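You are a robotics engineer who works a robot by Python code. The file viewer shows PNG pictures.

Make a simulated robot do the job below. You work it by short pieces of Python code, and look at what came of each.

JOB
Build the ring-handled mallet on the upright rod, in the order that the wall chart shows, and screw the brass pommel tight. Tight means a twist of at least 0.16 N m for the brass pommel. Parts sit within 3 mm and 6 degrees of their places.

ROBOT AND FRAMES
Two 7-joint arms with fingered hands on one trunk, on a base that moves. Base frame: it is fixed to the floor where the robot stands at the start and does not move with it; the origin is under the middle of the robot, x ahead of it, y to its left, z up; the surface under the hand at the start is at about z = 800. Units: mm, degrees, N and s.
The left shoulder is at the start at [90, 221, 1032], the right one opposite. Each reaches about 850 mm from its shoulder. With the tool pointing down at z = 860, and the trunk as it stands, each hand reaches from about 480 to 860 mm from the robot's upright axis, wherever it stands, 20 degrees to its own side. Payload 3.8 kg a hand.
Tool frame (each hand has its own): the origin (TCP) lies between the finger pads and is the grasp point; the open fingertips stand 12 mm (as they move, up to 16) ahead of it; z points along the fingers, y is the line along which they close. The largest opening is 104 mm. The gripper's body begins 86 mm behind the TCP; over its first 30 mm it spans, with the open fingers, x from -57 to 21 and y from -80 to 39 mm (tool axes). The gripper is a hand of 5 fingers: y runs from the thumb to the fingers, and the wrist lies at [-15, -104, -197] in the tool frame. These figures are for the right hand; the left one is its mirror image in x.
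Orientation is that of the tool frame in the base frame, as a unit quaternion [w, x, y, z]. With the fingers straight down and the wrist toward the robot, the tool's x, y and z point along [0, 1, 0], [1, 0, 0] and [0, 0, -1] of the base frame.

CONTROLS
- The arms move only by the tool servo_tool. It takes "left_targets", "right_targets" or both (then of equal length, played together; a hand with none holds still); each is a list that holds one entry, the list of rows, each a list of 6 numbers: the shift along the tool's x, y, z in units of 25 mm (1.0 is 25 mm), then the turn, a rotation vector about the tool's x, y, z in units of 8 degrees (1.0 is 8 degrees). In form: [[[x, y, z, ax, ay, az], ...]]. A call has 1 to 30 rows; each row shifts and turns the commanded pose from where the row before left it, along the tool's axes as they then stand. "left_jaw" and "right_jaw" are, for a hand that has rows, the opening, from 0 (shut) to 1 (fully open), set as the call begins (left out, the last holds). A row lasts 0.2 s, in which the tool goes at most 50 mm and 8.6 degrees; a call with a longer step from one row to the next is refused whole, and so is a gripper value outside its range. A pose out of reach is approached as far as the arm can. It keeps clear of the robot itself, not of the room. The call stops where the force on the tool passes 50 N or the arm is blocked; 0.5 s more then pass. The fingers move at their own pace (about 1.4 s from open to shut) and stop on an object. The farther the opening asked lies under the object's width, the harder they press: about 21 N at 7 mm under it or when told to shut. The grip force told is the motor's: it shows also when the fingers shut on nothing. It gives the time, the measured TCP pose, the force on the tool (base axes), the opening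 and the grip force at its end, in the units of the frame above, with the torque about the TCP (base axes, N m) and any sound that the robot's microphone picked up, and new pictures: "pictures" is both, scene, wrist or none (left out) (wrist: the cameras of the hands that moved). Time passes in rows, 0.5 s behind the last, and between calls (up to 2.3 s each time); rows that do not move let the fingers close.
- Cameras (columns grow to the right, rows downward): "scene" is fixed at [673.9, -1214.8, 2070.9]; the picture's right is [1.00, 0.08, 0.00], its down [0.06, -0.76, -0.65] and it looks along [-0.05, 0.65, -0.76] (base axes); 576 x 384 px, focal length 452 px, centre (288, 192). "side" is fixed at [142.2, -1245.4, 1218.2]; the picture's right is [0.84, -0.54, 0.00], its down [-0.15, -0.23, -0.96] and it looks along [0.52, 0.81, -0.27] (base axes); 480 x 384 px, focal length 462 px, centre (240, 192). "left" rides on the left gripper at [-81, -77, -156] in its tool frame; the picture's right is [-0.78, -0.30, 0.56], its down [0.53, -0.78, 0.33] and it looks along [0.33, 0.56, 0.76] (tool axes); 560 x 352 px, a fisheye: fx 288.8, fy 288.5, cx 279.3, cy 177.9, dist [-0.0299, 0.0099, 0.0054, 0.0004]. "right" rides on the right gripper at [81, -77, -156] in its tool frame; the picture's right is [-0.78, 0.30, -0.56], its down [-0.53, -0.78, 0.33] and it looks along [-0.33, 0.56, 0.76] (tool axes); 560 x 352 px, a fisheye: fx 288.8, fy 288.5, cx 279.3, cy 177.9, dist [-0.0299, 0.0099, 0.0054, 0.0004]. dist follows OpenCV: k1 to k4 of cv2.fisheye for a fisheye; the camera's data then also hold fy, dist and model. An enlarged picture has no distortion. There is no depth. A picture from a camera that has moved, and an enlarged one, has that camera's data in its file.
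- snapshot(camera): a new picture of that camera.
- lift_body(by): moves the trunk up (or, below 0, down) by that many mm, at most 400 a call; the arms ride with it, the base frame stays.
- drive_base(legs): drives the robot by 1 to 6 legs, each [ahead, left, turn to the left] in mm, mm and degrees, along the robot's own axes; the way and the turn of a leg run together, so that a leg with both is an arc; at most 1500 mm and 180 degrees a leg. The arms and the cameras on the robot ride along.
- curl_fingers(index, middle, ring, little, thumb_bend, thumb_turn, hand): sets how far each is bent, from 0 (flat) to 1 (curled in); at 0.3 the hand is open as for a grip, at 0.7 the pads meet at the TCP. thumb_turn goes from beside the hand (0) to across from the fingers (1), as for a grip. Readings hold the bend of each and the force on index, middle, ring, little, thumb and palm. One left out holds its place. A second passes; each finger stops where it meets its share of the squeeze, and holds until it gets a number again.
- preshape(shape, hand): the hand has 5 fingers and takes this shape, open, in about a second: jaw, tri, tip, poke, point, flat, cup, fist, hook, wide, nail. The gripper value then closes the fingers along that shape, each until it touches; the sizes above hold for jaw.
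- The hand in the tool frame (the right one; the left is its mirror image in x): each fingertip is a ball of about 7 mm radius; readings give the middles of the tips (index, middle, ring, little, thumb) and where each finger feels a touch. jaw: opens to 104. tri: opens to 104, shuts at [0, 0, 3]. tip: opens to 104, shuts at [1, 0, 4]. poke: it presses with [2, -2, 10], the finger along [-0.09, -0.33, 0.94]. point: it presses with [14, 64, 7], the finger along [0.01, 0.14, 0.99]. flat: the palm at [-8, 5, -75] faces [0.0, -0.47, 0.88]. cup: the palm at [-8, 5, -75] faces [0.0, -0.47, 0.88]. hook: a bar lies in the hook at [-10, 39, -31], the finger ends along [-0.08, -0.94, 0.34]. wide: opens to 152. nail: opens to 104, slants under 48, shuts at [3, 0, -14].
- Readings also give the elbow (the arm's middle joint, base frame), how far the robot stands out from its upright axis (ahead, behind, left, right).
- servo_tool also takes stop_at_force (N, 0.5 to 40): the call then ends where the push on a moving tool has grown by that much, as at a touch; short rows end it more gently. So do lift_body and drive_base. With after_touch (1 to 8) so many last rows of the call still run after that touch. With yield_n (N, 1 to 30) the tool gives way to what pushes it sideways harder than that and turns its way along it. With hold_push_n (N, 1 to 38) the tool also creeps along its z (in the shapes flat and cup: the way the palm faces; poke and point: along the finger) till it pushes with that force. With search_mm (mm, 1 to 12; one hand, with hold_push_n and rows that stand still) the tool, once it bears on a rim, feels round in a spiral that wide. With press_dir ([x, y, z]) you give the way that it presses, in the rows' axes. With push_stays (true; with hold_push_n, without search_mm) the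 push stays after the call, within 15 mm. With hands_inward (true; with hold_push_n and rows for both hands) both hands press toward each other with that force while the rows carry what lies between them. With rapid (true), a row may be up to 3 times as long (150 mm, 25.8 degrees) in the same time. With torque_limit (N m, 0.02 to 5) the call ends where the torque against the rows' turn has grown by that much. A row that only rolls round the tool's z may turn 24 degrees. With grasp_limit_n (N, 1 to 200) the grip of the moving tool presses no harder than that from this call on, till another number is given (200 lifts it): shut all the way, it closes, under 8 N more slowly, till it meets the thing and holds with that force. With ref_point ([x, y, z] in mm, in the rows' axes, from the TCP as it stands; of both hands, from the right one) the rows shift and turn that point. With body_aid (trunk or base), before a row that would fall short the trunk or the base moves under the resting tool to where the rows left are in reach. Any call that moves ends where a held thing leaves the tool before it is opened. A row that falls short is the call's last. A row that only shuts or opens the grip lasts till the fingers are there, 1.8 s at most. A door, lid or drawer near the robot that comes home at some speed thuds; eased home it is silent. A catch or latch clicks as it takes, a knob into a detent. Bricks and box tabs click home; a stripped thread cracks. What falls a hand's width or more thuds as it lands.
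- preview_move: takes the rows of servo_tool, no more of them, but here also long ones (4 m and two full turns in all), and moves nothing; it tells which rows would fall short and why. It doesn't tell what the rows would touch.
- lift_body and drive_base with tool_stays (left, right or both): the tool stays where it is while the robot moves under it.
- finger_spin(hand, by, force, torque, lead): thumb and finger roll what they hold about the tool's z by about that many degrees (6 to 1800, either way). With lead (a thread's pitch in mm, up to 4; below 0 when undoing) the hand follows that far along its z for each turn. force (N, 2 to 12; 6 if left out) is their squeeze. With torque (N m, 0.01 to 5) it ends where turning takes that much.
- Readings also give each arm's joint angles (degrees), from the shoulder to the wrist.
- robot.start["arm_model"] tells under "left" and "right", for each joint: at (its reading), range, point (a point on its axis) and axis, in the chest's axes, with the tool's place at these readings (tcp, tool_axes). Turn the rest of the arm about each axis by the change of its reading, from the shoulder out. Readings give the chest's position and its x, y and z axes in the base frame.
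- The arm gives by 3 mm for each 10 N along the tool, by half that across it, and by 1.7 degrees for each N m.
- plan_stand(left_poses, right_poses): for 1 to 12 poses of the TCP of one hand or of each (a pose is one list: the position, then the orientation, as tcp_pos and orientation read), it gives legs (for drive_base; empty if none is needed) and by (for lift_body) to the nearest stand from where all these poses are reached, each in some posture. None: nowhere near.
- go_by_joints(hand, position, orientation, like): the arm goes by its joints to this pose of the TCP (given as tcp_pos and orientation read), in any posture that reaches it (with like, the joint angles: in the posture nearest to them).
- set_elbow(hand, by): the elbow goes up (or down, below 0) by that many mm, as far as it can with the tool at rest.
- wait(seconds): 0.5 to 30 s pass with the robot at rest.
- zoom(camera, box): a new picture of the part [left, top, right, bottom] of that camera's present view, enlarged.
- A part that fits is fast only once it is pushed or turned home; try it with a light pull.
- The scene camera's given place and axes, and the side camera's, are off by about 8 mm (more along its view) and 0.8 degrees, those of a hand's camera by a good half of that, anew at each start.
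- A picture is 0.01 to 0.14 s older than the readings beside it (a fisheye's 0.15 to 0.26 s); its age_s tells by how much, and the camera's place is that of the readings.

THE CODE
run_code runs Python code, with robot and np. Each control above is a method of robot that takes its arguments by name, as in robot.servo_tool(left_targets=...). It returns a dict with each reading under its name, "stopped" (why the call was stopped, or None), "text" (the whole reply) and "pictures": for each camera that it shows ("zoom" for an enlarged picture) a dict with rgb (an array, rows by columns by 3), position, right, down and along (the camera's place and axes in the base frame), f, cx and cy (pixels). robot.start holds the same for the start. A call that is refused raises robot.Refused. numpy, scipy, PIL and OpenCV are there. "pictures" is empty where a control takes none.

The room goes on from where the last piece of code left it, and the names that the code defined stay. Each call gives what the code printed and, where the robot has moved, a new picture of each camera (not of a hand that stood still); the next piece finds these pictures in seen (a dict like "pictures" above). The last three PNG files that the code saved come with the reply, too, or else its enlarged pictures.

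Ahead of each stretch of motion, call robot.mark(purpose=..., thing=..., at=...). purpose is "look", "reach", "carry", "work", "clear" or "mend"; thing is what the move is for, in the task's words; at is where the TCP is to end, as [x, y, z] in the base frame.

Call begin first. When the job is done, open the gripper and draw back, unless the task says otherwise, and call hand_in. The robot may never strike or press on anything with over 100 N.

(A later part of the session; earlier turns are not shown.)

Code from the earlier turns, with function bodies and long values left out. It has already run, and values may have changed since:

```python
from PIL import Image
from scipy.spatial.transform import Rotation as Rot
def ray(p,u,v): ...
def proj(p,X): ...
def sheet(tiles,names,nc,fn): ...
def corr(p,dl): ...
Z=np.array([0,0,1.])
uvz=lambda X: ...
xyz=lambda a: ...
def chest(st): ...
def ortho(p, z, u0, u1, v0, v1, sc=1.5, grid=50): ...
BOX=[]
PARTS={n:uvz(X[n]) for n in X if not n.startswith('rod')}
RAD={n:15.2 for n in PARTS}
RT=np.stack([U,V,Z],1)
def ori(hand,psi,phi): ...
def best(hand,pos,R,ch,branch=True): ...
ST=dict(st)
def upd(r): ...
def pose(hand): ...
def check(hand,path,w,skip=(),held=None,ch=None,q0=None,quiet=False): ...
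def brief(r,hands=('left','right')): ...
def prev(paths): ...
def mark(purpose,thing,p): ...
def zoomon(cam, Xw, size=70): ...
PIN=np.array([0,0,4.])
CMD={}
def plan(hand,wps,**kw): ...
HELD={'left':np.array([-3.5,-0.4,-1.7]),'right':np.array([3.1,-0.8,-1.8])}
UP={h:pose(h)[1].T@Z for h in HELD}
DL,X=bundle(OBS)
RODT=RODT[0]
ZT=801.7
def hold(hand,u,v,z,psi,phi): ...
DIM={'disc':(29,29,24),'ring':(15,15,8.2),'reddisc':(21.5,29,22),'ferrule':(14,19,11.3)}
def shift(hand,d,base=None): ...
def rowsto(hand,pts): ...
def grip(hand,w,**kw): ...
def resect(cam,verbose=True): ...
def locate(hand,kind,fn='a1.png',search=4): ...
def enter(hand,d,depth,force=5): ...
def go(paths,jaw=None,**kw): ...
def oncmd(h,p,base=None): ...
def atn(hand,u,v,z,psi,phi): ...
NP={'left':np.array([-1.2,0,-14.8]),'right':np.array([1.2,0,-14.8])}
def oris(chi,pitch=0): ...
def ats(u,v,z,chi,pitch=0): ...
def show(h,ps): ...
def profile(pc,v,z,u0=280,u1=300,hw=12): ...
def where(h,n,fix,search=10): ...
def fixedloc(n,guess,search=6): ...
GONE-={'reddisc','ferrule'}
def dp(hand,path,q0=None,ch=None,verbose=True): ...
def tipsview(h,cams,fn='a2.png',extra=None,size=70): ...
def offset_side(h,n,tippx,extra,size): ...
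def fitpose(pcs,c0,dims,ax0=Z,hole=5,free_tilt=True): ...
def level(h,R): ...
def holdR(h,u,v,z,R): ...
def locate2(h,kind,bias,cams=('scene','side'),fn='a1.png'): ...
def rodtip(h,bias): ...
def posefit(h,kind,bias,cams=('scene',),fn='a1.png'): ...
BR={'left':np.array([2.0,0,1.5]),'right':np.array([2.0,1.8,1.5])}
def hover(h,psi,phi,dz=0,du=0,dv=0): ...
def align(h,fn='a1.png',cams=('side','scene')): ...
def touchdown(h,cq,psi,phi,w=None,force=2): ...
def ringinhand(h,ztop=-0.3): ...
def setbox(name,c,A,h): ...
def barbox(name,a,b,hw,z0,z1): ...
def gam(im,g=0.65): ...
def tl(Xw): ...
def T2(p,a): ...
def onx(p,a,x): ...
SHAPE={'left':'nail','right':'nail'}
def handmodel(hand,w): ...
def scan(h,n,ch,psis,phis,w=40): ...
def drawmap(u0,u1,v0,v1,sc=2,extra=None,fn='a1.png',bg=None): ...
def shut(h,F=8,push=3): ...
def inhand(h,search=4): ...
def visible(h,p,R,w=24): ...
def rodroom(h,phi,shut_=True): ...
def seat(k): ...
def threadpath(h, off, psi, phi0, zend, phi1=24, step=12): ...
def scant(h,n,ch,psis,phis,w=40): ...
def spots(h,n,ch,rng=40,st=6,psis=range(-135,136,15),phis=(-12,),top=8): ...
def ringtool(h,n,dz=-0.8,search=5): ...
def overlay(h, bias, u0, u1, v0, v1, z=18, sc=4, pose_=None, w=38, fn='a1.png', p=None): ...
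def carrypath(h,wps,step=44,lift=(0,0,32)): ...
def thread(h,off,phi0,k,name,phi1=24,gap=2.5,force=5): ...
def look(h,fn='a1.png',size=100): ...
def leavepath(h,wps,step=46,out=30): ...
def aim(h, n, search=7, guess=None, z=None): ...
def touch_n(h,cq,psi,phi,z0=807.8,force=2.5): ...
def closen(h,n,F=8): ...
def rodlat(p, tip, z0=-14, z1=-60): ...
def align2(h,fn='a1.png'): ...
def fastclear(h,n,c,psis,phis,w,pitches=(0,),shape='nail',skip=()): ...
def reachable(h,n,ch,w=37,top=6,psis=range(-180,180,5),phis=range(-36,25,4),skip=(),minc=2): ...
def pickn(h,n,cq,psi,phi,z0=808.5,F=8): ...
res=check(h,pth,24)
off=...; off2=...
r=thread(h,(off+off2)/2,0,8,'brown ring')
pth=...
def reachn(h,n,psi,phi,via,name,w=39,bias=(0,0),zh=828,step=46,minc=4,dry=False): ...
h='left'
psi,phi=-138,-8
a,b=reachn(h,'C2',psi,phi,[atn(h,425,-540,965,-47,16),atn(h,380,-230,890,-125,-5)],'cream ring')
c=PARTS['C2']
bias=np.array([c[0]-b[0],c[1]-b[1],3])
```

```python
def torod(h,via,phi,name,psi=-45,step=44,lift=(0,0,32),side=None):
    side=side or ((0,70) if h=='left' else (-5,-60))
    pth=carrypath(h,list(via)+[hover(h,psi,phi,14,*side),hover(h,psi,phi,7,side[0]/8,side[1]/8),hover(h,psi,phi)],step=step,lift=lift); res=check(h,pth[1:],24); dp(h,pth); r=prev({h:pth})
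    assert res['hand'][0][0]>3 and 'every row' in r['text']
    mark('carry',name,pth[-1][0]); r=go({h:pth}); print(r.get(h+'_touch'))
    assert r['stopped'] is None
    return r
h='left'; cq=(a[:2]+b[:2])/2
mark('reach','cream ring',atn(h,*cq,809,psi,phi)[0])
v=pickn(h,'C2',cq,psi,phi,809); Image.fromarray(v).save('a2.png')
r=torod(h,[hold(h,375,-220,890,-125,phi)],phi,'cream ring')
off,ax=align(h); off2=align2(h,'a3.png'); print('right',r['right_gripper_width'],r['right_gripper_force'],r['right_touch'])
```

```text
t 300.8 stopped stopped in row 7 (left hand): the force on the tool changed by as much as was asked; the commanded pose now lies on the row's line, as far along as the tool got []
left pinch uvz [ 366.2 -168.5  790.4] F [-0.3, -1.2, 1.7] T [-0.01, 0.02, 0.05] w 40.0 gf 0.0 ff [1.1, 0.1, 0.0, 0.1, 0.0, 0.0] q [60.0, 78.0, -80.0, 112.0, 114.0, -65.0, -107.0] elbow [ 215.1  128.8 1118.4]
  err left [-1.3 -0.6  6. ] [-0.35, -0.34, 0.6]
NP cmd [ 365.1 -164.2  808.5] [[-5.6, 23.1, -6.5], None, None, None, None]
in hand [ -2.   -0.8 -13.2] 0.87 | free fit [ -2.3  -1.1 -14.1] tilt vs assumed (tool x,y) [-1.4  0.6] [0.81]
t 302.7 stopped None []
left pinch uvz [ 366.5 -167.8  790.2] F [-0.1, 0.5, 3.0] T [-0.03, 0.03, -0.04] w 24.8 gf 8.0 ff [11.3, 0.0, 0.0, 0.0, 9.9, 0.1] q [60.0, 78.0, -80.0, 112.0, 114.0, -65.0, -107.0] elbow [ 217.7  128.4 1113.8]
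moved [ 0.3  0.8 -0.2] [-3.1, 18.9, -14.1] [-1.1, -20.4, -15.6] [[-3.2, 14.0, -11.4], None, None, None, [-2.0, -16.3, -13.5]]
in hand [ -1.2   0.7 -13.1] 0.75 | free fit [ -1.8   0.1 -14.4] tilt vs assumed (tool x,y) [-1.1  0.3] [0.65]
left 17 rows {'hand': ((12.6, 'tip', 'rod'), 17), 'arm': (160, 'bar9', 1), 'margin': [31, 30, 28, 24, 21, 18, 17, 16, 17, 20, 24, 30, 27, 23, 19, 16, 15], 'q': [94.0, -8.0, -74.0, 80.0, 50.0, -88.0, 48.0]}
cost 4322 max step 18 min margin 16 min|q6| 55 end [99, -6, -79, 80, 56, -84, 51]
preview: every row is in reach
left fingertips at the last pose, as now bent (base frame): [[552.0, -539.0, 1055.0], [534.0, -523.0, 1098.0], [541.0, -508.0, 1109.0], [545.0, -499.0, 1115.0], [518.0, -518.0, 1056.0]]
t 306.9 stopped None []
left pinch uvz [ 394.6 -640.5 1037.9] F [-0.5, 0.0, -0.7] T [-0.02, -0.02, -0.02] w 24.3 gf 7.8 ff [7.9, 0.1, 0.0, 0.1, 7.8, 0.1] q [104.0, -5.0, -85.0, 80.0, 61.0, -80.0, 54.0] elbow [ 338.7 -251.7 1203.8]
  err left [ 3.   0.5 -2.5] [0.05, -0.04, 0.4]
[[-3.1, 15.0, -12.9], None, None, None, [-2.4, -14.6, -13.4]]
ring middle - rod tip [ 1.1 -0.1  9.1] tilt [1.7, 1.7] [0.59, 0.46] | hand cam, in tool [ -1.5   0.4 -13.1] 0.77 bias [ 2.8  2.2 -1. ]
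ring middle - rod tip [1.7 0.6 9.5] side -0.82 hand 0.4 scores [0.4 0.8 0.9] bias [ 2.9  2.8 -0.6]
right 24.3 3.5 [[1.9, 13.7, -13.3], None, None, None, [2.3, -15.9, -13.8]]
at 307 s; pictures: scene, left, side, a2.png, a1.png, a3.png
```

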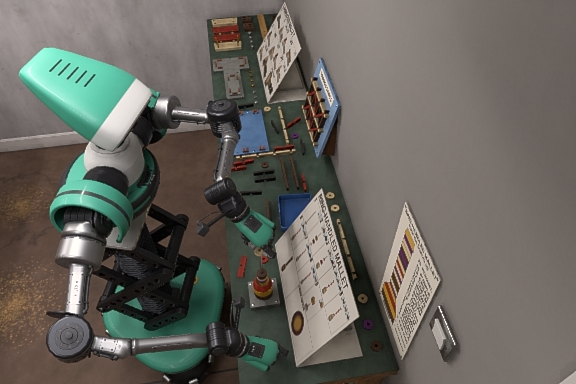

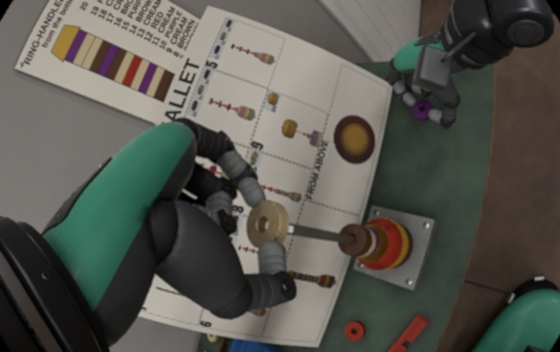

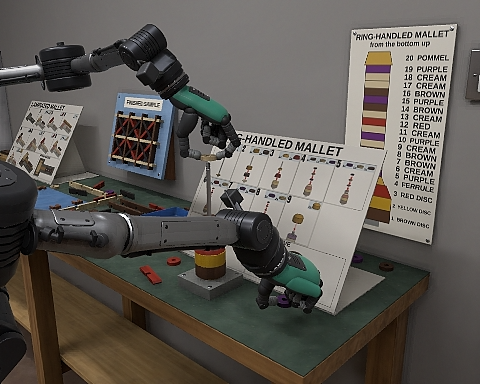

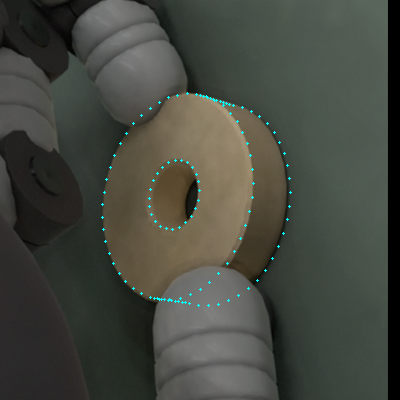

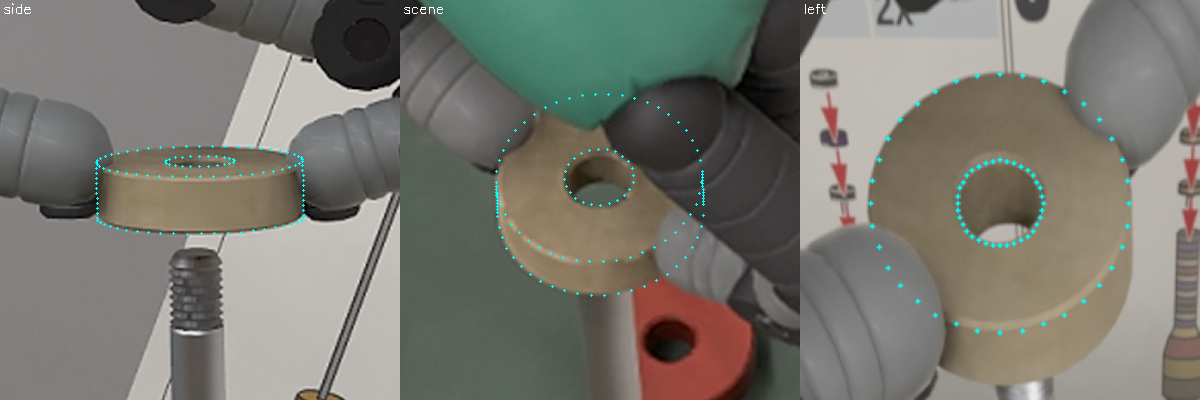

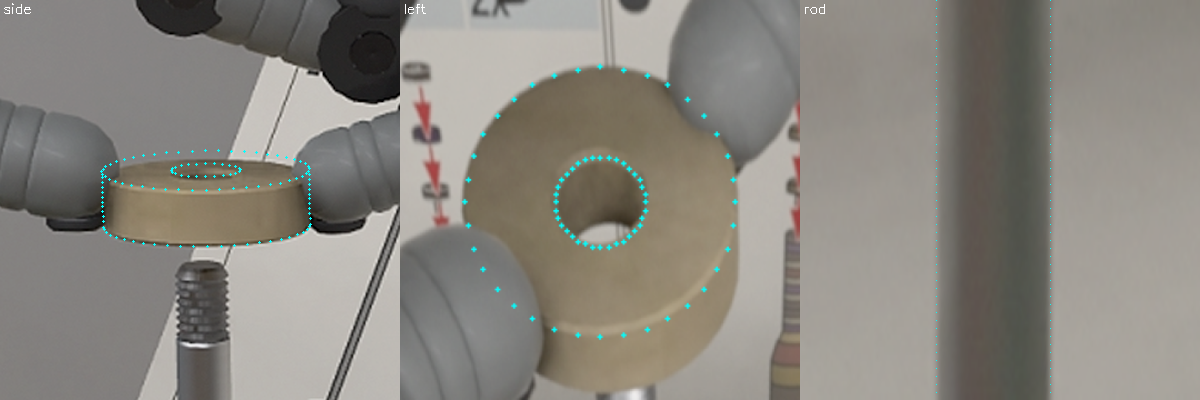

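```python
h='left'; BR[h]=np.array([1.8,2.2,0.0])
r=thread(h,(off+off2)/2,phi,9,'cream ring'); look(h)
c=PARTS['C5']
def fastclear(h,n,c,psis,phis,w,pitches=(0,),shape='nail',skip=()):
    old=SHAPE[h]; SHAPE[h]=shape; S,tag=handmodel(h,w); SHAPE[h]=old; P0=NP[h] if shape=='nail' else PIN; out=[]
    near=[b for b in BOX if b[0] not in('table',)+tuple(skip) and np.linalg.norm(np.maximum(np.abs((np.array([c[0],c[1],900])-b[1])@b[2].T)-b[3],0))<330]
    Rs=[(psi,phi,pt,ori(h,psi,phi)@Rot.from_euler('x',pt,degrees=True).as_matrix()) for psi in psis for phi in phis for pt in pitches]
    P=np.stack([((S[:,:3]-P0)@R.T)@RT for *_,R in Rs])+np.array([c[0],c[1],ZT+8.6]); D=[];N=[]
    for nm,cc,A,hh in near:
        q=np.abs((P-cc)@A.T)-hh; D.append(np.linalg.norm(np.maximum(q,0),axis=2)+np.minimum(q.max(2),0)-S[:,3]); N.append(nm)
    for nm,cc in PARTS.items():
        if nm==n or nm in GONE or nm in skip or np.hypot(*(cc[:2]-np.array(c[:2])))>250: continue
        a=np.hypot(P[...,0]-cc[0],P[...,1]-cc[1])-RAD[nm]; b=P[...,2]-cc[2]; D.append(np.hypot(np.maximum(a,0),np.maximum(b,0))+np.minimum(np.maximum(a,b),0)-S[:,3]); N.append(nm)
    D.append(np.where(np.isin(tag,('tip','idx','thumb')),99,P[...,2]-S[:,3]-ZT)); N.append('table'); D=np.array(D)
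    for i,(psi,phi,pt,R) in enumerate(Rs):
        j,k=np.unravel_index(D[:,i].argmin(),D[:,i].shape); out.append((round(float(D[j,i,k]),1),psi,phi,pt,str(tag[k]),N[j]))
    return sorted(out,reverse=True)
print(fastclear(h,'C5',c,range(-90,-20,3),range(-16,5,4),38)[:8]); print(fastclear(h,'C5',c,range(70,130,5),range(-12,5,4),38)[:4])
for psi,phi in [(-45,-8),(100,-8)]:
    pth=leavepath(h,[atn(h,425,-540,975,-47,16),atn(h,c[0]-15,c[1]-35,885,psi,phi),atn(h,c[0],c[1],810,psi,phi)]); dp(h,pth)
```

```text
t 311.7 stopped None []
left pinch uvz [ 387.4 -647.2  935.3] F [0.0, 0.7, 1.3] T [0.01, -0.03, 0.01] w 24.4 gf 7.9 ff [9.6, 0.1, 0.0, 0.1, 8.9, 0.0] q [85.0, 10.0, -85.0, 88.0, 61.0, -52.0, 61.0] elbow [ 359.7 -175.7 1106.9]
  err left [ 3.8  0.8 -1.4] [0.07, -0.36, 0.68]
[-1.9, 19.6, -14.1] [-2.6, -21.0, -14.1] [[-0.6, 14.3, -10.7], None, None, None, [-2.3, -16.2, -12.0]] ring top [ 388.1 -644.3  952.8] lean 24.0
[(16.2, -72, -16, 0, 'tip', 'jig'), (15.7, -75, -16, 0, 'tip', 'foot2'), (15.5, -75, -12, 0, 'tip', 'foot2'), (15.0, -69, -16, 0, 'tip', 'jig'), (15.0, -72, -12, 0, 'curl', 'bar0'), (14.2, -69, -12, 0, 'curl', 'bar0'), (14.1, -78, -16, 0, 'tip', 'foot2'), (13.8, -66, -16, 0, 'tip', 'jig')]
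[(10.3, 100, -12, 0, 'curl', 'jigblk2'), (9.7, 105, -12, 0, 'curl', 'jigblk2'), (8.5, 110, -12, 0, 'curl', 'jigblk2'), (8.2, 95, -8, 0, 'idx', 'foot2')]
cost 4135 max step 13 min margin 18 min|q6| 56 end [36, 54, 37, 29, 54, -83, -98]
cost 3455 max step 12 min margin 10 min|q6| 53 end [37, 61, -23, 52, 27, -91, 90]
at 312 s; pictures: scene, left, side, a1.png
```

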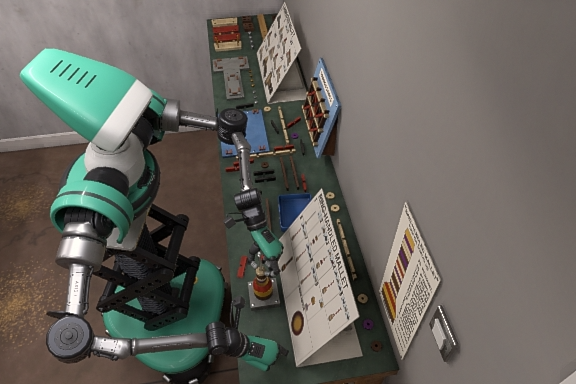

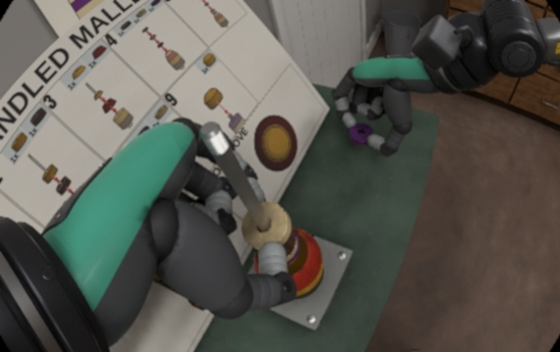

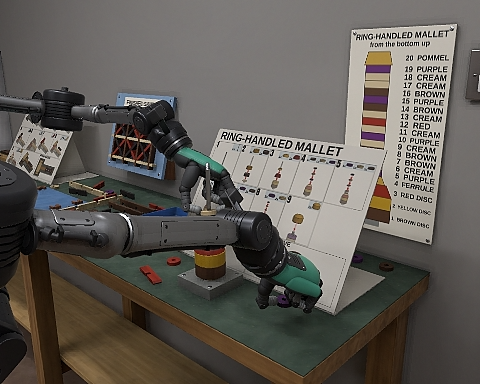

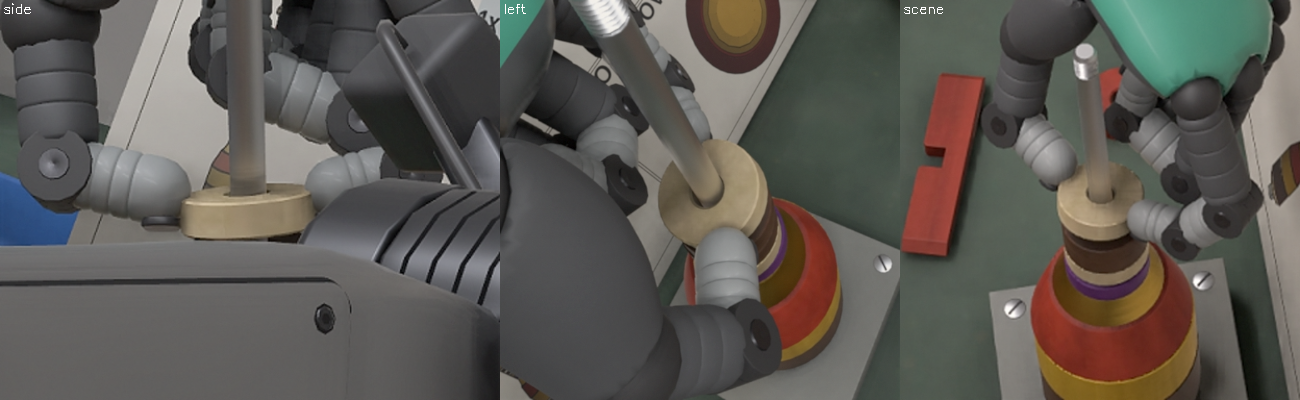

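```python
ch=chest(ST); c=PARTS['C5']
for phi in (-8,-12,-16):
    print(phi,[(psi,fastclear('left','C5',c,[psi],[phi],38)[0][0],int(best('left',*atn('left',*c[:2],809,psi,phi),ch)[0])) for psi in range(-63,-40,3)])
```

```text
-8 [(-63, 10.6, -1), (-60, 10.1, -1), (-57, 9.7, -1), (-54, 8.7, -1), (-51, 7.4, -1), (-48, 6.1, 19), (-45, 4.8, 27), (-42, 3.4, 32)]
-12 [(-63, 12.5, -1), (-60, 11.3, -1), (-57, 10.0, -1), (-54, 8.7, 21), (-51, 7.4, 28), (-48, 6.1, 33), (-45, 4.7, 37), (-42, 3.4, 41)]
-16 [(-63, 12.5, -1), (-60, 11.2, 21), (-57, 10.0, 28), (-54, 8.7, 34), (-51, 7.4, 38), (-48, 6.0, 42), (-45, 4.7, 45), (-42, 3.4, 48)]
at 312 s; pictures: none, as the robot has not moved
```

```python
h='left'; psi,phi=-51,-13
a,b=reachn(h,'C5',psi,phi,[atn(h,425,-540,975,-47,16),atn(h,505,220,895,psi,phi)],'cream ring',bias=(-2,0),step=48)
c=PARTS['C5']; bias=np.array([c[0]-b[0],c[1]-b[1],3])
overlay(h,bias,440,610,170,380,pose_=atn(h,*c[:2],ZT+8.6,psi,phi))
```

```text
left 22 rows {'hand': ((13.4, 'curl', 'board2'), 22), 'arm': (152, 'board2', 22), 'margin': [40, 44, 37, 31, 27, 23, 20, 18, 18, 19, 21, 23, 27, 33, 39, 36, 29, 27, 23, 5, 2, 1], 'q': [75.0, 81.0, -106.0, 37.0, 163.0, -59.0, -112.0]}
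cost 4379 max step 18 min margin 17 min|q6| 56 end [31, 54, 38, 37, 58, -85, -102]
preview: every row is in reach
left fingertips at the last pose, as now bent (base frame): [[453.0, 378.0, 825.0], [436.0, 390.0, 871.0], [443.0, 403.0, 882.0], [449.0, 412.0, 890.0], [421.0, 402.0, 825.0]]
t 318.0 stopped None []
left pinch uvz [524.3 273.1 809.5] F [0.4, -0.2, -0.2] T [0.02, -0.02, -0.03] w 40.1 gf 0.0 ff [0.1, 0.1, 0.1, 0.1, 0.0, 0.1] q [76.0, 82.0, -108.0, 38.0, 165.0, -58.0, -113.0] elbow [ 204.1  138.3 1133.6]
  err left [-6.2  1.1 -0.9] [-0.08, -0.26, 0.52]
aim left C5 free [524.1 271.6 809.9] at assumed height [527.1 271.8 807. ] scores [0.6 0.8 0.9 0.9 0.9 0.9 0.8]
at 318 s; pictures: scene, left, side, a3.png, a1.png
```

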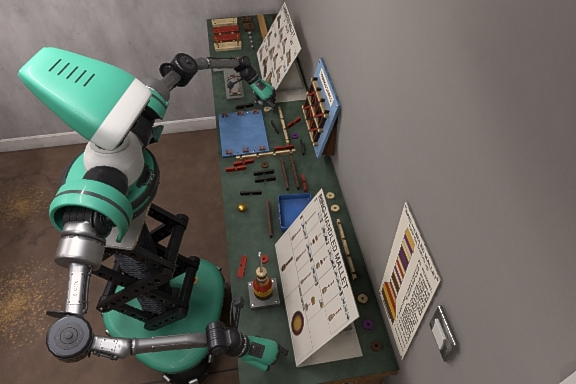

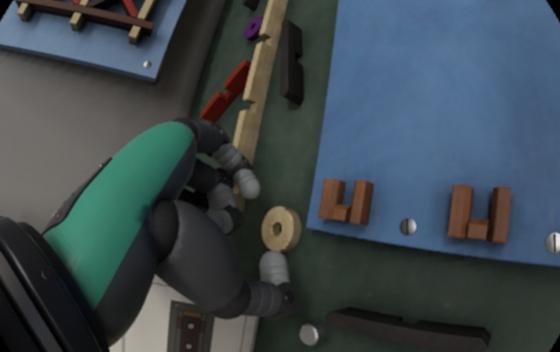

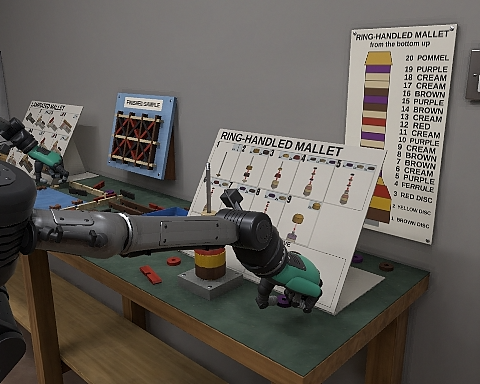

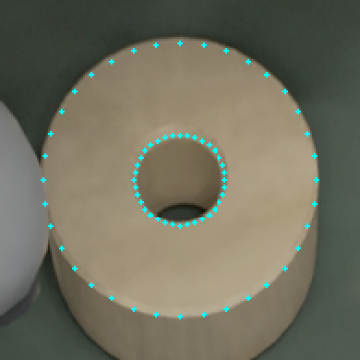

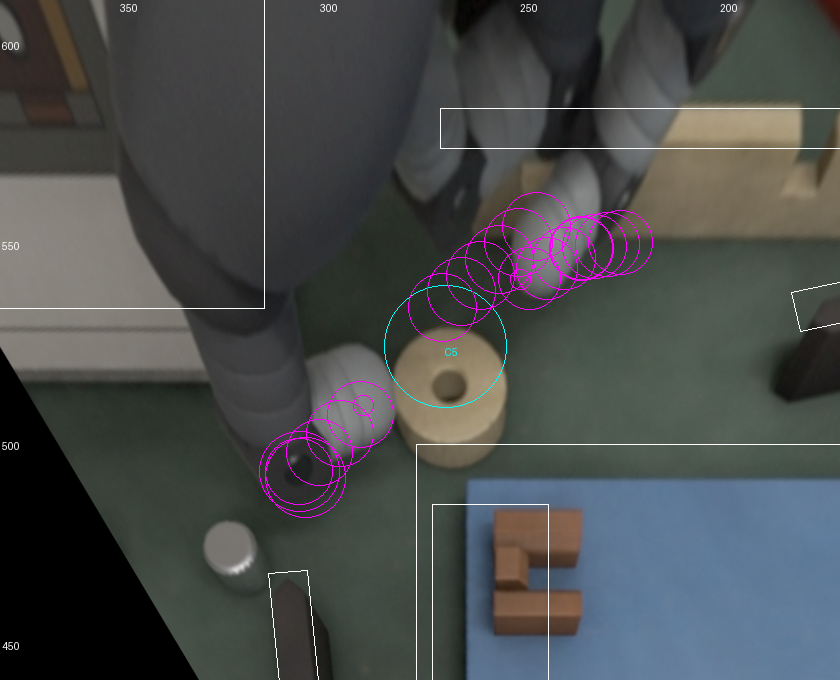

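```python
h='left'; c=PARTS['C5']
pz=corr(zoomon('scene',xyz([490,300,ZT]),170),DL['scene']); drawmap(430,580,220,400,4,fn='a2.png',bg=ortho(pz,ZT+8,430,580,220,400,4,0))
overlay(h,np.array([c[0]-(a[0]+b[0])/2,c[1]-b[1],1.5]),430,580,220,400,z=8,pose_=atn(h,*c[:2],ZT+8.6,-42,-12))
MEAS=CMD[h]; CMD[h]=atn(h,c[0]+2,c[1],828,-51,-13)
for psi,phi in [(-42,-12),(-51,-13)]:
    pth=rowsto(h,[atn(h,c[0]+2,c[1],z,psi,phi) for z in (823,816,808)]); check(h,pth,38,skip=('C5','table')); prev({h:pth})
```

```text
left 3 rows {'hand': ((4.3, 'tip', 'jig'), 3), 'arm': (141, 'bar18', 3), 'margin': [2, 1, 1], 'q': [66.0, 82.0, -98.0, 42.0, 163.0, -50.0, -105.0]}
preview: every row is in reach
left fingertips at the last pose, as now bent (base frame): [[462.0, 378.0, 806.0], [436.0, 394.0, 840.0], [440.0, 408.0, 852.0], [443.0, 417.0, 860.0], [414.0, 402.0, 806.0]]
left 3 rows {'hand': ((8.4, 'tip', 'jig'), 3), 'arm': (142, 'bar18', 3), 'margin': [0, 0, 4], 'q': [59.0, 77.0, -87.0, 31.0, 160.0, -61.0, -114.0]}
preview: every row is in reach
left fingertips at the last pose, as now bent (base frame): [[460.0, 375.0, 806.0], [436.0, 393.0, 840.0], [442.0, 407.0, 852.0], [447.0, 415.0, 861.0], [417.0, 406.0, 806.0]]
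at 318 s; pictures: scene, side, a2.png, a1.png
```

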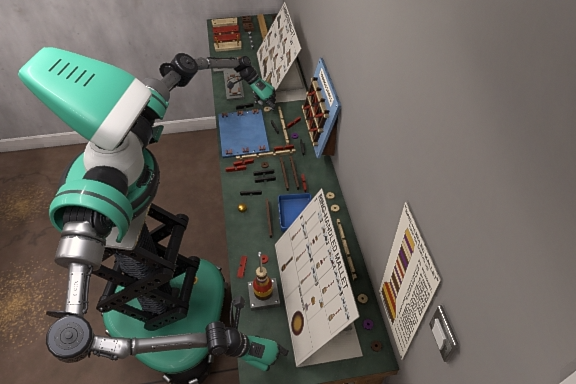

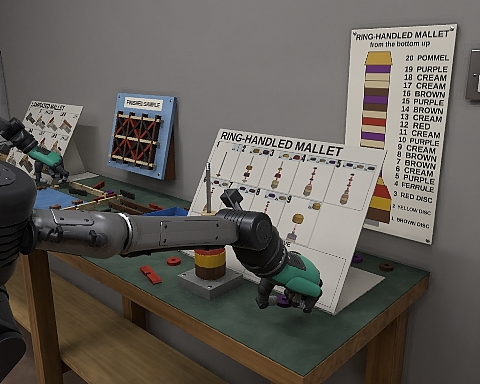

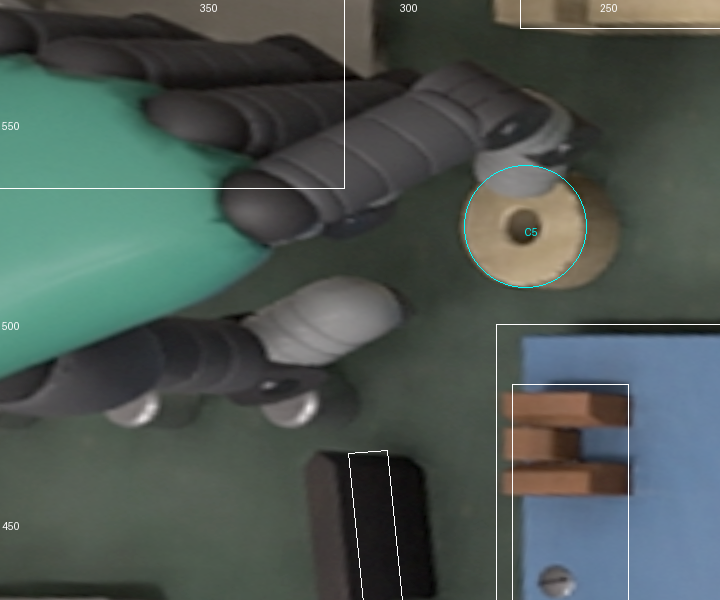

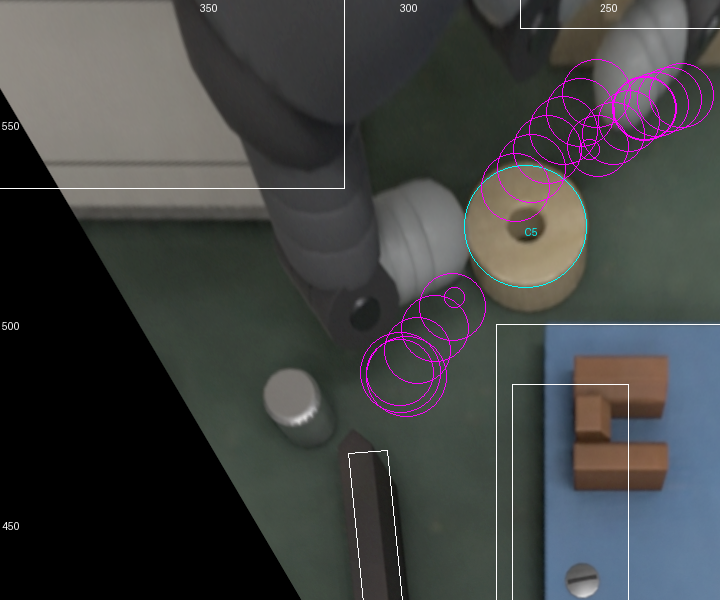

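```python
h='left'
PARTS['btn1']=np.array([481,327,ZT+9]); PARTS['btn2']=np.array([481,367,ZT+9]); RAD['btn1']=RAD['btn2']=7
setbox('jig',[402,130.5,806],np.eye(3),[97,136.5,6]); setbox('jigblk2',[399.5,252,812],np.eye(3),[84.5,13,12])
mark('reach','cream ring',atn(h,c[0]+2,c[1],809,-45,-12)[0])
r=upd(robot.set_elbow(hand=h,by=-55)); brief(r,(h,)); print(r['text'][:300]); print('err',uvz(pose(h)[0]-CMD[h][0]),np.degrees(Rot.from_matrix(pose(h)[1]@CMD[h][1].T).as_rotvec())@RT)
a,b,vis=aim(h,'C5',search=9); Image.fromarray(vis).save('a3.png')
```

```text
t 320.6 stopped None []
left pinch uvz [524.  273.2 809.4] F [0.2, 0.3, -0.1] T [0.01, 0.0, 0.01] w 40.1 gf 0.0 ff [0.0, 0.1, 0.0, 0.0, 0.1, 0.0] q [14.0, 73.0, -6.0, 39.0, 118.0, -66.0, -101.0] elbow [ 185.2  135.2 1081.1]
time: 320.6
left_tcp_pos: [440.4, 392.7, 813.3]
left_orientation: [-0.05, 0.886, 0.449, 0.103]
left_contact_force: [0.2, 0.3, -0.1]
left_wrist_torque: [0.01, 0.0, 0.01]
left_gripper_width: 40.1
left_gripper_force: 0.0
left_shape: nail
left_bend: [0.65, 0.93, 0.95, 0.96, 0.44, 1.0]
left_finger forces
err [-6.4  1.3 -1. ] [-0.1 -0.3  0.5]
aim left C5 free [528.9 270.3 805.6] at assumed height [527.5 270.2 807. ] scores [0.5 0.5 0.5 0.4 0.4 0.4 0.4]
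at 321 s; pictures: scene, side, a3.png
```

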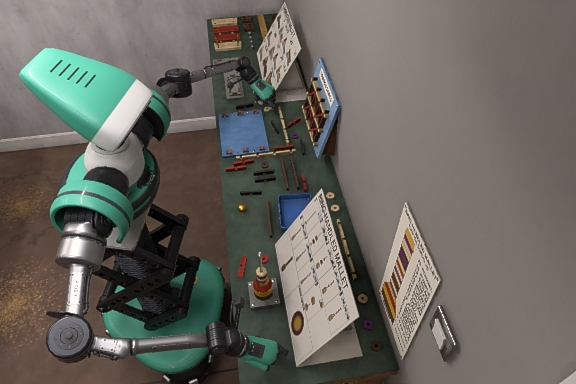

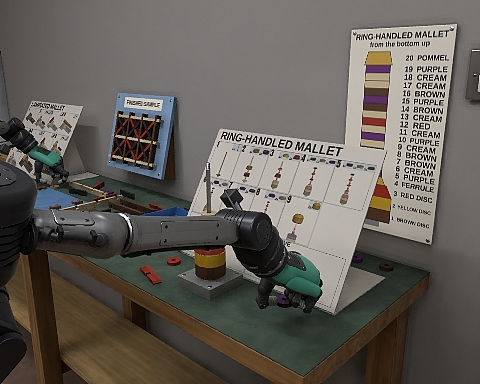

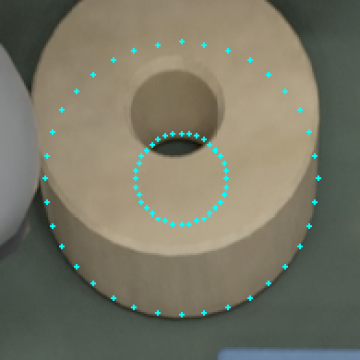

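```python
h='left'; CMD[h]=shift(h,[-5,0,0])
a,b,vis=aim(h,'C5',search=6,guess=xyz([531,271,807])); Image.fromarray(vis).save('a3.png')
cq=(a[:2]+b[:2])/2; psi,phi=-45,-12; print(cq)
assert np.linalg.norm(cq-[527.5,270.5])<3
v=pickn(h,'C5',cq,psi,phi,809); Image.fromarray(v).save('a2.png')
```

```text
aim left C5 free [525.4 270.5 810.9] at assumed height [529.5 270.8 807. ] scores [0.7 0.8 0.8 0.9 0.9 0.9 0.8]
[527.4 270.6]
t 322.8 stopped stopped in row 8 (left hand): the force on the tool changed by as much as was asked; the commanded pose now lies on the row's line, as far along as the tool got []
left pinch uvz [530.3 277.1 791.6] F [0.1, 0.1, 0.8] T [-0.04, -0.03, -0.03] w 40.0 gf 0.0 ff [1.3, 0.0, 0.0, 0.0, 0.0, 0.0] q [18.0, 71.0, -8.0, 37.0, 115.0, -63.0, -97.0] elbow [ 190.8  127.5 1070.7]
  err left [-1.5  2.9  6.8] [-0.0, -0.39, 0.35]
NP cmd [527.4 270.6 809.3] [[-5.0, 22.9, -7.2], None, None, None, None]
in hand [ -1.9  -0.1 -13.2] 0.9 | free fit [ -2.2  -0.4 -14.1] tilt vs assumed (tool x,y) [-1.1 -1. ] [0.81]
t 324.7 stopped None []
left pinch uvz [530.4 277.1 791.5] F [-0.4, 0.8, 3.3] T [-0.04, -0.02, -0.04] w 24.7 gf 8.0 ff [10.6, 0.0, 0.1, 0.0, 9.3, 0.1] q [18.0, 70.0, -8.0, 37.0, 114.0, -63.0, -97.0] elbow [ 189.5  129.5 1068.3]
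moved [ 0.1 -0.  -0.1] [-2.6, 18.5, -13.6] [-3.5, -20.8, -15.4] [[-2.7, 15.0, -10.4], None, None, None, [-2.1, -15.1, -11.5]]
in hand [ -2.5   0.9 -13.3] 0.84 | free fit [ -1.2   2.6 -11.3] tilt vs assumed (tool x,y) [-1.7 -1.7] [0.61]
at 325 s; pictures: scene, left, side, a3.png, a2.png
```

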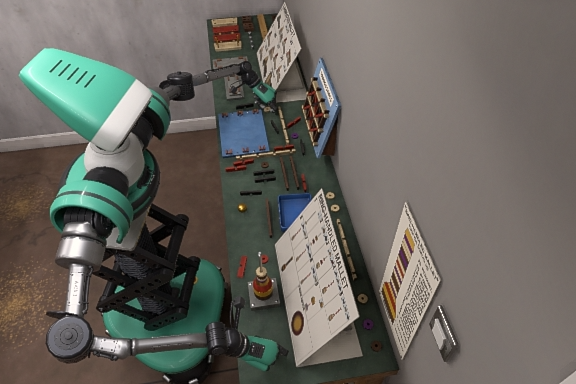

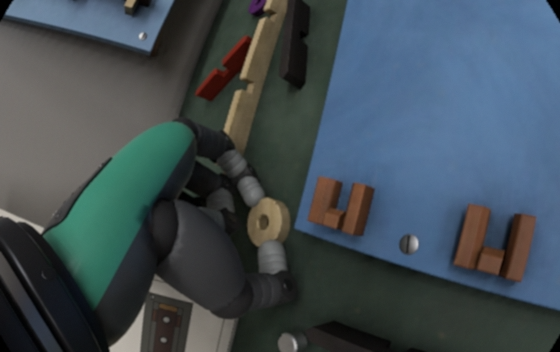

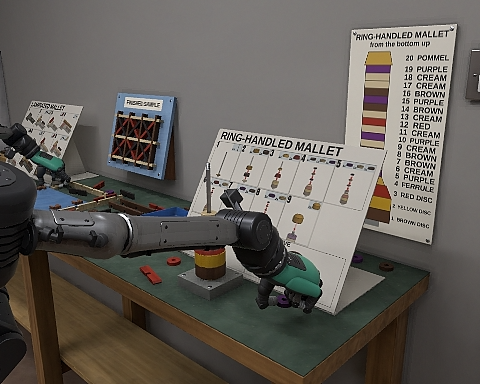

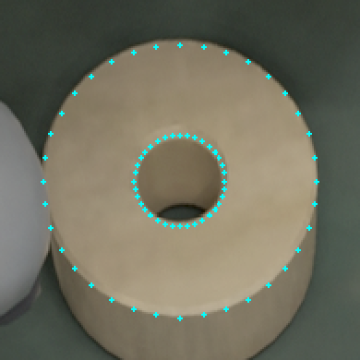

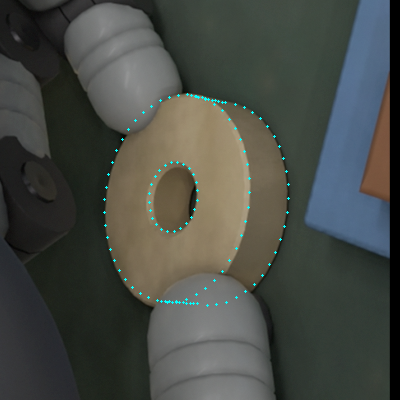

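```python
h='right'; Hh,v=inhand(h); HELD[h]=Hh; BR[h]=np.array([1.6,2.3,-0.3]); psi=-20; phi=22
pth=plan(h,[shift(h,[0,8,50]),hover(h,psi,phi,14,-5,-60),hover(h,psi,phi,7,0,-8),hover(h,psi,phi)],step=34); res=check(h,pth,24); dp(h,pth); r=prev({h:pth})
assert res['hand'][0][0]>3 and 'every row' in r['text']
mark('carry','purple ring',pth[-1][0])
r=go({h:pth}); print(r.get('right_touch'))
if r['stopped'] is None: off=align2(h); Hh,v=inhand(h)
```

```text
in hand [  1.6  -1.2 -13.2] 0.89 | free fit [  0.8   0.  -11.3] tilt vs assumed (tool x,y) [2.2 0.2] [0.6]
right 12 rows {'hand': ((14.2, 'tip', 'rod'), 12), 'arm': (190, 'table', 1), 'margin': [34, 36, 35, 31, 28, 26, 24, 23, 22, 19, 17, 16], 'q': [46.0, 65.0, -22.0, 127.0, -114.0, 78.0, -120.0]}
cost 907 max step 9 min margin 16 min|q6| 35 end [46, 65, -22, 127, -114, 78, -120]
preview: every row is in reach
right fingertips at the last pose, as now bent (base frame): [[557.0, -530.0, 1056.0], [532.0, -553.0, 1092.0], [528.0, -571.0, 1092.0], [526.0, -583.0, 1092.0], [517.0, -526.0, 1057.0]]
t 327.6 stopped None []
right pinch uvz [ 393.7 -640.3 1038.7] F [0.1, 0.1, 0.5] T [-0.01, -0.01, -0.02] w 23.8 gf 3.5 ff [4.1, 0.0, 0.0, 0.1, 4.7, 0.0] q [48.0, 66.0, -25.0, 128.0, -114.0, 78.0, -119.0] elbow [   7.6 -836.1 1085.8]
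  err right [ 1.8 -0.3 -3.3] [-0.67, 0.19, -0.48]
[[0.0, 13.0, -9.4], None, None, None, [1.8, -15.9, -7.8]]
ring middle - rod tip [-3.9 -3.9 10.9] side 0.18 hand -5.4 scores [0.4 0.8 0.5] bias [-2.3 -1.6 -0.5]
in hand [  3.3  -2.7 -12.5] 0.84 | free fit [  2.   -1.7 -10.5] tilt vs assumed (tool x,y) [ 0.1 -8.1] [0.66]
at 328 s; pictures: scene, right, side, a1.png
```

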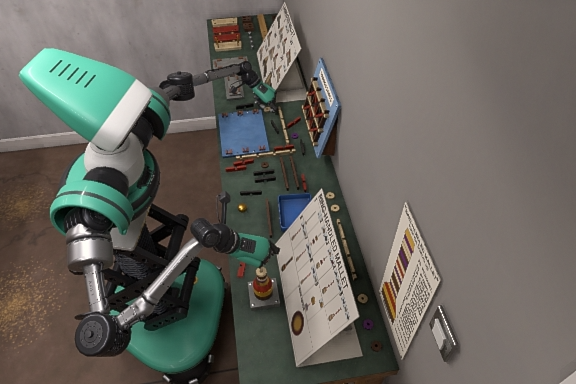

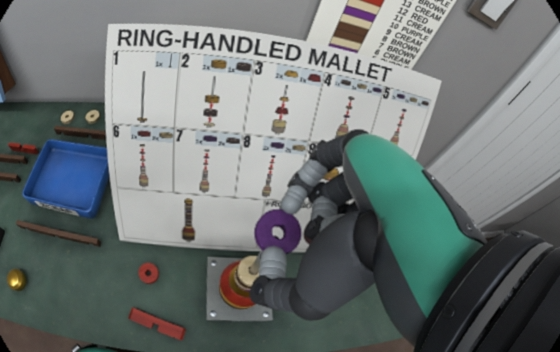

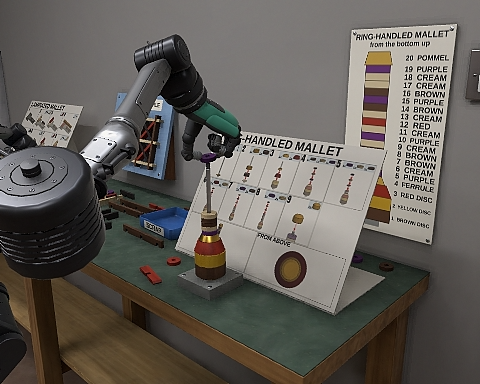

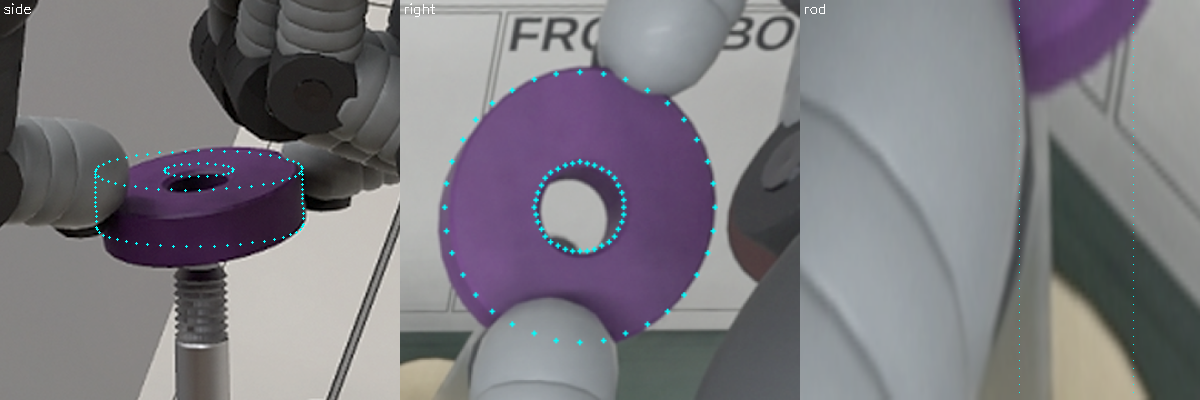

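```python
h='right'; cc=CMD[h][0]+CMD[h][1]@HELD[h]
ps=corr(zoomon('side',cc-5*Z,60),DL['side']); ph=oncmd(h,zoomon(h,cc-3*Z,62))
ch_,axh,sh,th=fitpose([ph],cc-2*Z,DIM['ring']); print('hand',uvz(ch_-RODT),np.round(np.degrees(axh@RT),1),sh)
cs_,axs,ss_,ts=fitpose([ps],cc-2*Z+xyz(BR[h]),DIM['ring'],ax0=axh); print('side',uvz(cs_-RODT),np.round(np.degrees(axs@RT),1),ss_)
ph2=dict(ph); ph2['position']=ph['position']+xyz(BR[h])
cb,axb,sb,tb=fitpose([ps,ph2],ch_+xyz(BR[h]),DIM['ring'],ax0=axh); print('both',uvz(cb-RODT),np.round(np.degrees(axb@RT),1),sb)
sheet(th+ts+tb,['hand','side','both','both'],2,'a1.png')
Image.fromarray(gam(ph['rgb'],.6)).resize((900,900),Image.BICUBIC).save('a2.png')
print('tip should be at px',proj(ph2,RODT)*900/560)
o,d=ray(ps,*proj(ps,cs_)); print('side ray lateral',np.cross(Z,d)@(cs_-RODT)/np.linalg.norm(np.cross(Z,d)))
pl=zoomon('scene',cc,70); Image.fromarray(pl['rgb']).save('a3.png')
```

```text
hand [-1.9 -0.6 13.8] [-4.6  4.2 57. ] [0.67]
side [ 9.9 11.1  9.6] [-10.    0.2  56.4] [0.72]
both [ 0.3  1.1 12.3] [-9.   1.  56.6] [0.67, 0.65]
tip should be at px [385.2 464.1]
side ray lateral 0.3367018196103695
at 328 s; pictures: a1.png, a2.png, a3.png
```

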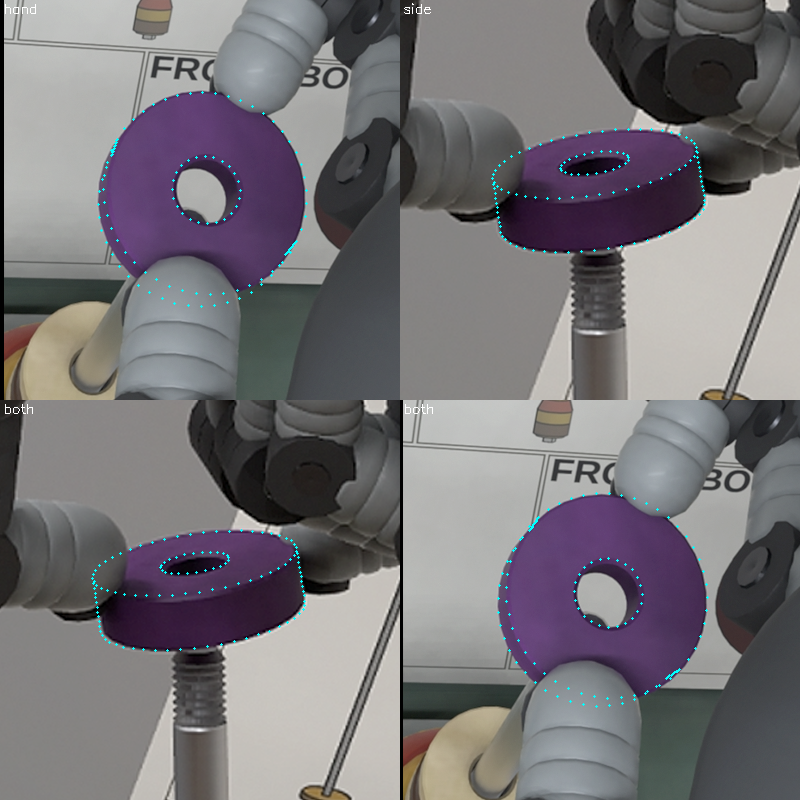

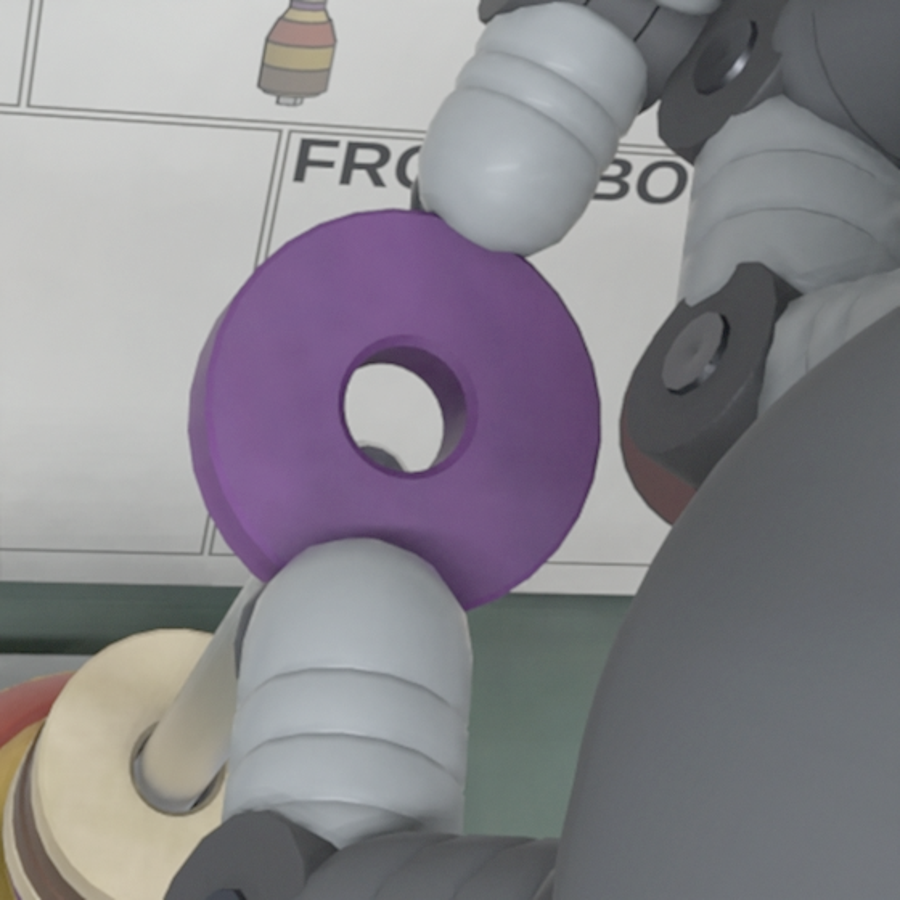

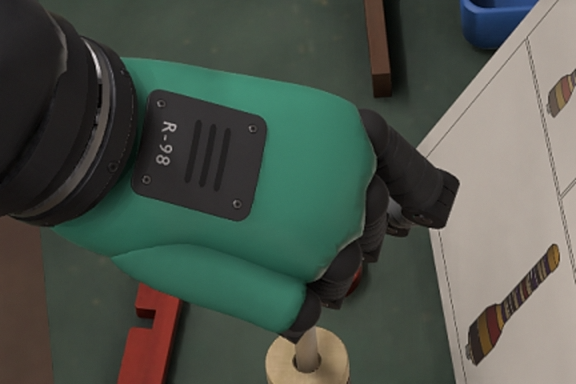

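```python
o,d=ray(ph,371*560/900-.2,477*560/900-.2); t0=(RODT-xyz(BR[h])-o)@d
for dt in (-4,-2,0,2,4):
    b_=RODT-(o+d*(t0+dt)); p2=dict(ph); p2['position']=ph['position']+b_
    cb,axb,sb,tb=fitpose([ps,p2],ch_+b_,DIM['ring'],ax0=axb); print(dt,'bias',uvz(b_),'top',uvz(cb-RODT),'middle',uvz(cb-4.1*axb-RODT),np.round(np.degrees(axb@RT),1),sb,'in tool',CMD[h][1].T@(cb-b_-CMD[h][0]))
```

```text
-4 bias [ 3.8  0.4 -3.4] top [ 0.3  0.7 12.4] middle [1.  0.6 8.4] [-10.1   1.4  56.4] [0.65, 0.58] in tool [  3.5  -3.9 -12.8]
-2 bias [ 3.1  0.8 -1.6] top [ 0.2  0.8 12.4] middle [0.9 0.7 8.4] [-9.7  0.9 56.5] [0.68, 0.53] in tool [  2.7  -3.2 -11.2]
0 bias [2.5 1.2 0.2] top [ 0.7  0.1 12.5] middle [1.5 0.1 8.5] [-10.5   1.1  56.3] [0.54, 0.65] in tool [ 1.5 -1.7 -9.8]
2 bias [1.8 1.7 2.1] top [ 1.2  0.4 12.5] middle [2.  0.2 8.5] [-11.6   1.6  56.1] [0.52, 0.62] in tool [ 0.9 -0.6 -8. ]
4 bias [1.2 2.1 3.9] top [ 1.1  0.3 12.6] middle [2.  0.2 8.6] [-11.9   2.   56. ] [0.52, 0.58] in tool [ 0.1  0.  -6.5]
at 328 s; pictures: none, as the robot has not moved
```

```python
h='right'; BR[h]=np.array([2.8,1.0,-0.7]); ax=xyz(np.radians([-10,1,0])); ax[2]=np.sqrt(1-ax@ax)
mid=RODT+xyz([1.1,0.4,8.4])-xyz(BR[h]); t_,R_=CMD[h]; UP[h]=R_.T@ax; HELD[h]=R_.T@(mid+4.1*ax-t_); print(HELD[h],UP[h])
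R2=level(h,R_); tg=RODT-xyz(BR[h])+(4.1+7.5)*Z
pth=plan(h,[(tg-R2@HELD[h],R2)],n=4); dp(h,pth)
mark('carry','purple ring',pth[-1][0])
r=go({h:pth}); print(r.get('right_touch'))
cc=CMD[h][0]+CMD[h][1]@HELD[h]
ps=corr(zoomon('side',cc-5*Z,60),DL['side']); ph=oncmd(h,zoomon(h,cc-3*Z,62)); p2=dict(ph); p2['position']=ph['position']+xyz(BR[h])
cb,axb,sb,tb=fitpose([ps,p2],cc+xyz(BR[h]),DIM['ring']); print('middle',uvz(cb-4.1*axb-RODT),np.round(np.degrees(axb@RT),1),sb)
sheet(tb,['side','hand'],2,'a1.png'); Image.fromarray(gam(ph['rgb'],.6)).resize((900,900),Image.BICUBIC).save('a2.png'); print('tip should be at px',proj(p2,RODT)*900/560)
```

```text
[  2.1  -2.6 -10.5] [ 0.3 -0.2 -0.9]
cost 121 max step 4 min margin 18 min|q6| 80 end [58, 62, -32, 120, -107, 88, -121]
t 328.7 stopped None []
right pinch uvz [ 389.4 -638.8 1038.4] F [-0.2, -0.4, 0.3] T [-0.02, 0.01, 0.0] w 23.8 gf 3.3 ff [4.1, 0.0, 0.0, 0.0, 4.4, 0.0] q [56.0, 60.0, -29.0, 120.0, -110.0, 90.0, -121.0] elbow [  41.7 -823.1 1079.9]
  err right [ 0.4  1.4 -2.4] [-0.35, -0.06, -0.56]
[[0.4, 13.4, -9.3], None, None, None, [1.7, -16.0, -8.1]]
middle [ 0.5 -0.4  7.4] [-1.6 -0.4 57.3] [0.54, 0.63]
tip should be at px [391.7 410.5]
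at 329 s; pictures: scene, right, side, a1.png, a2.png
```

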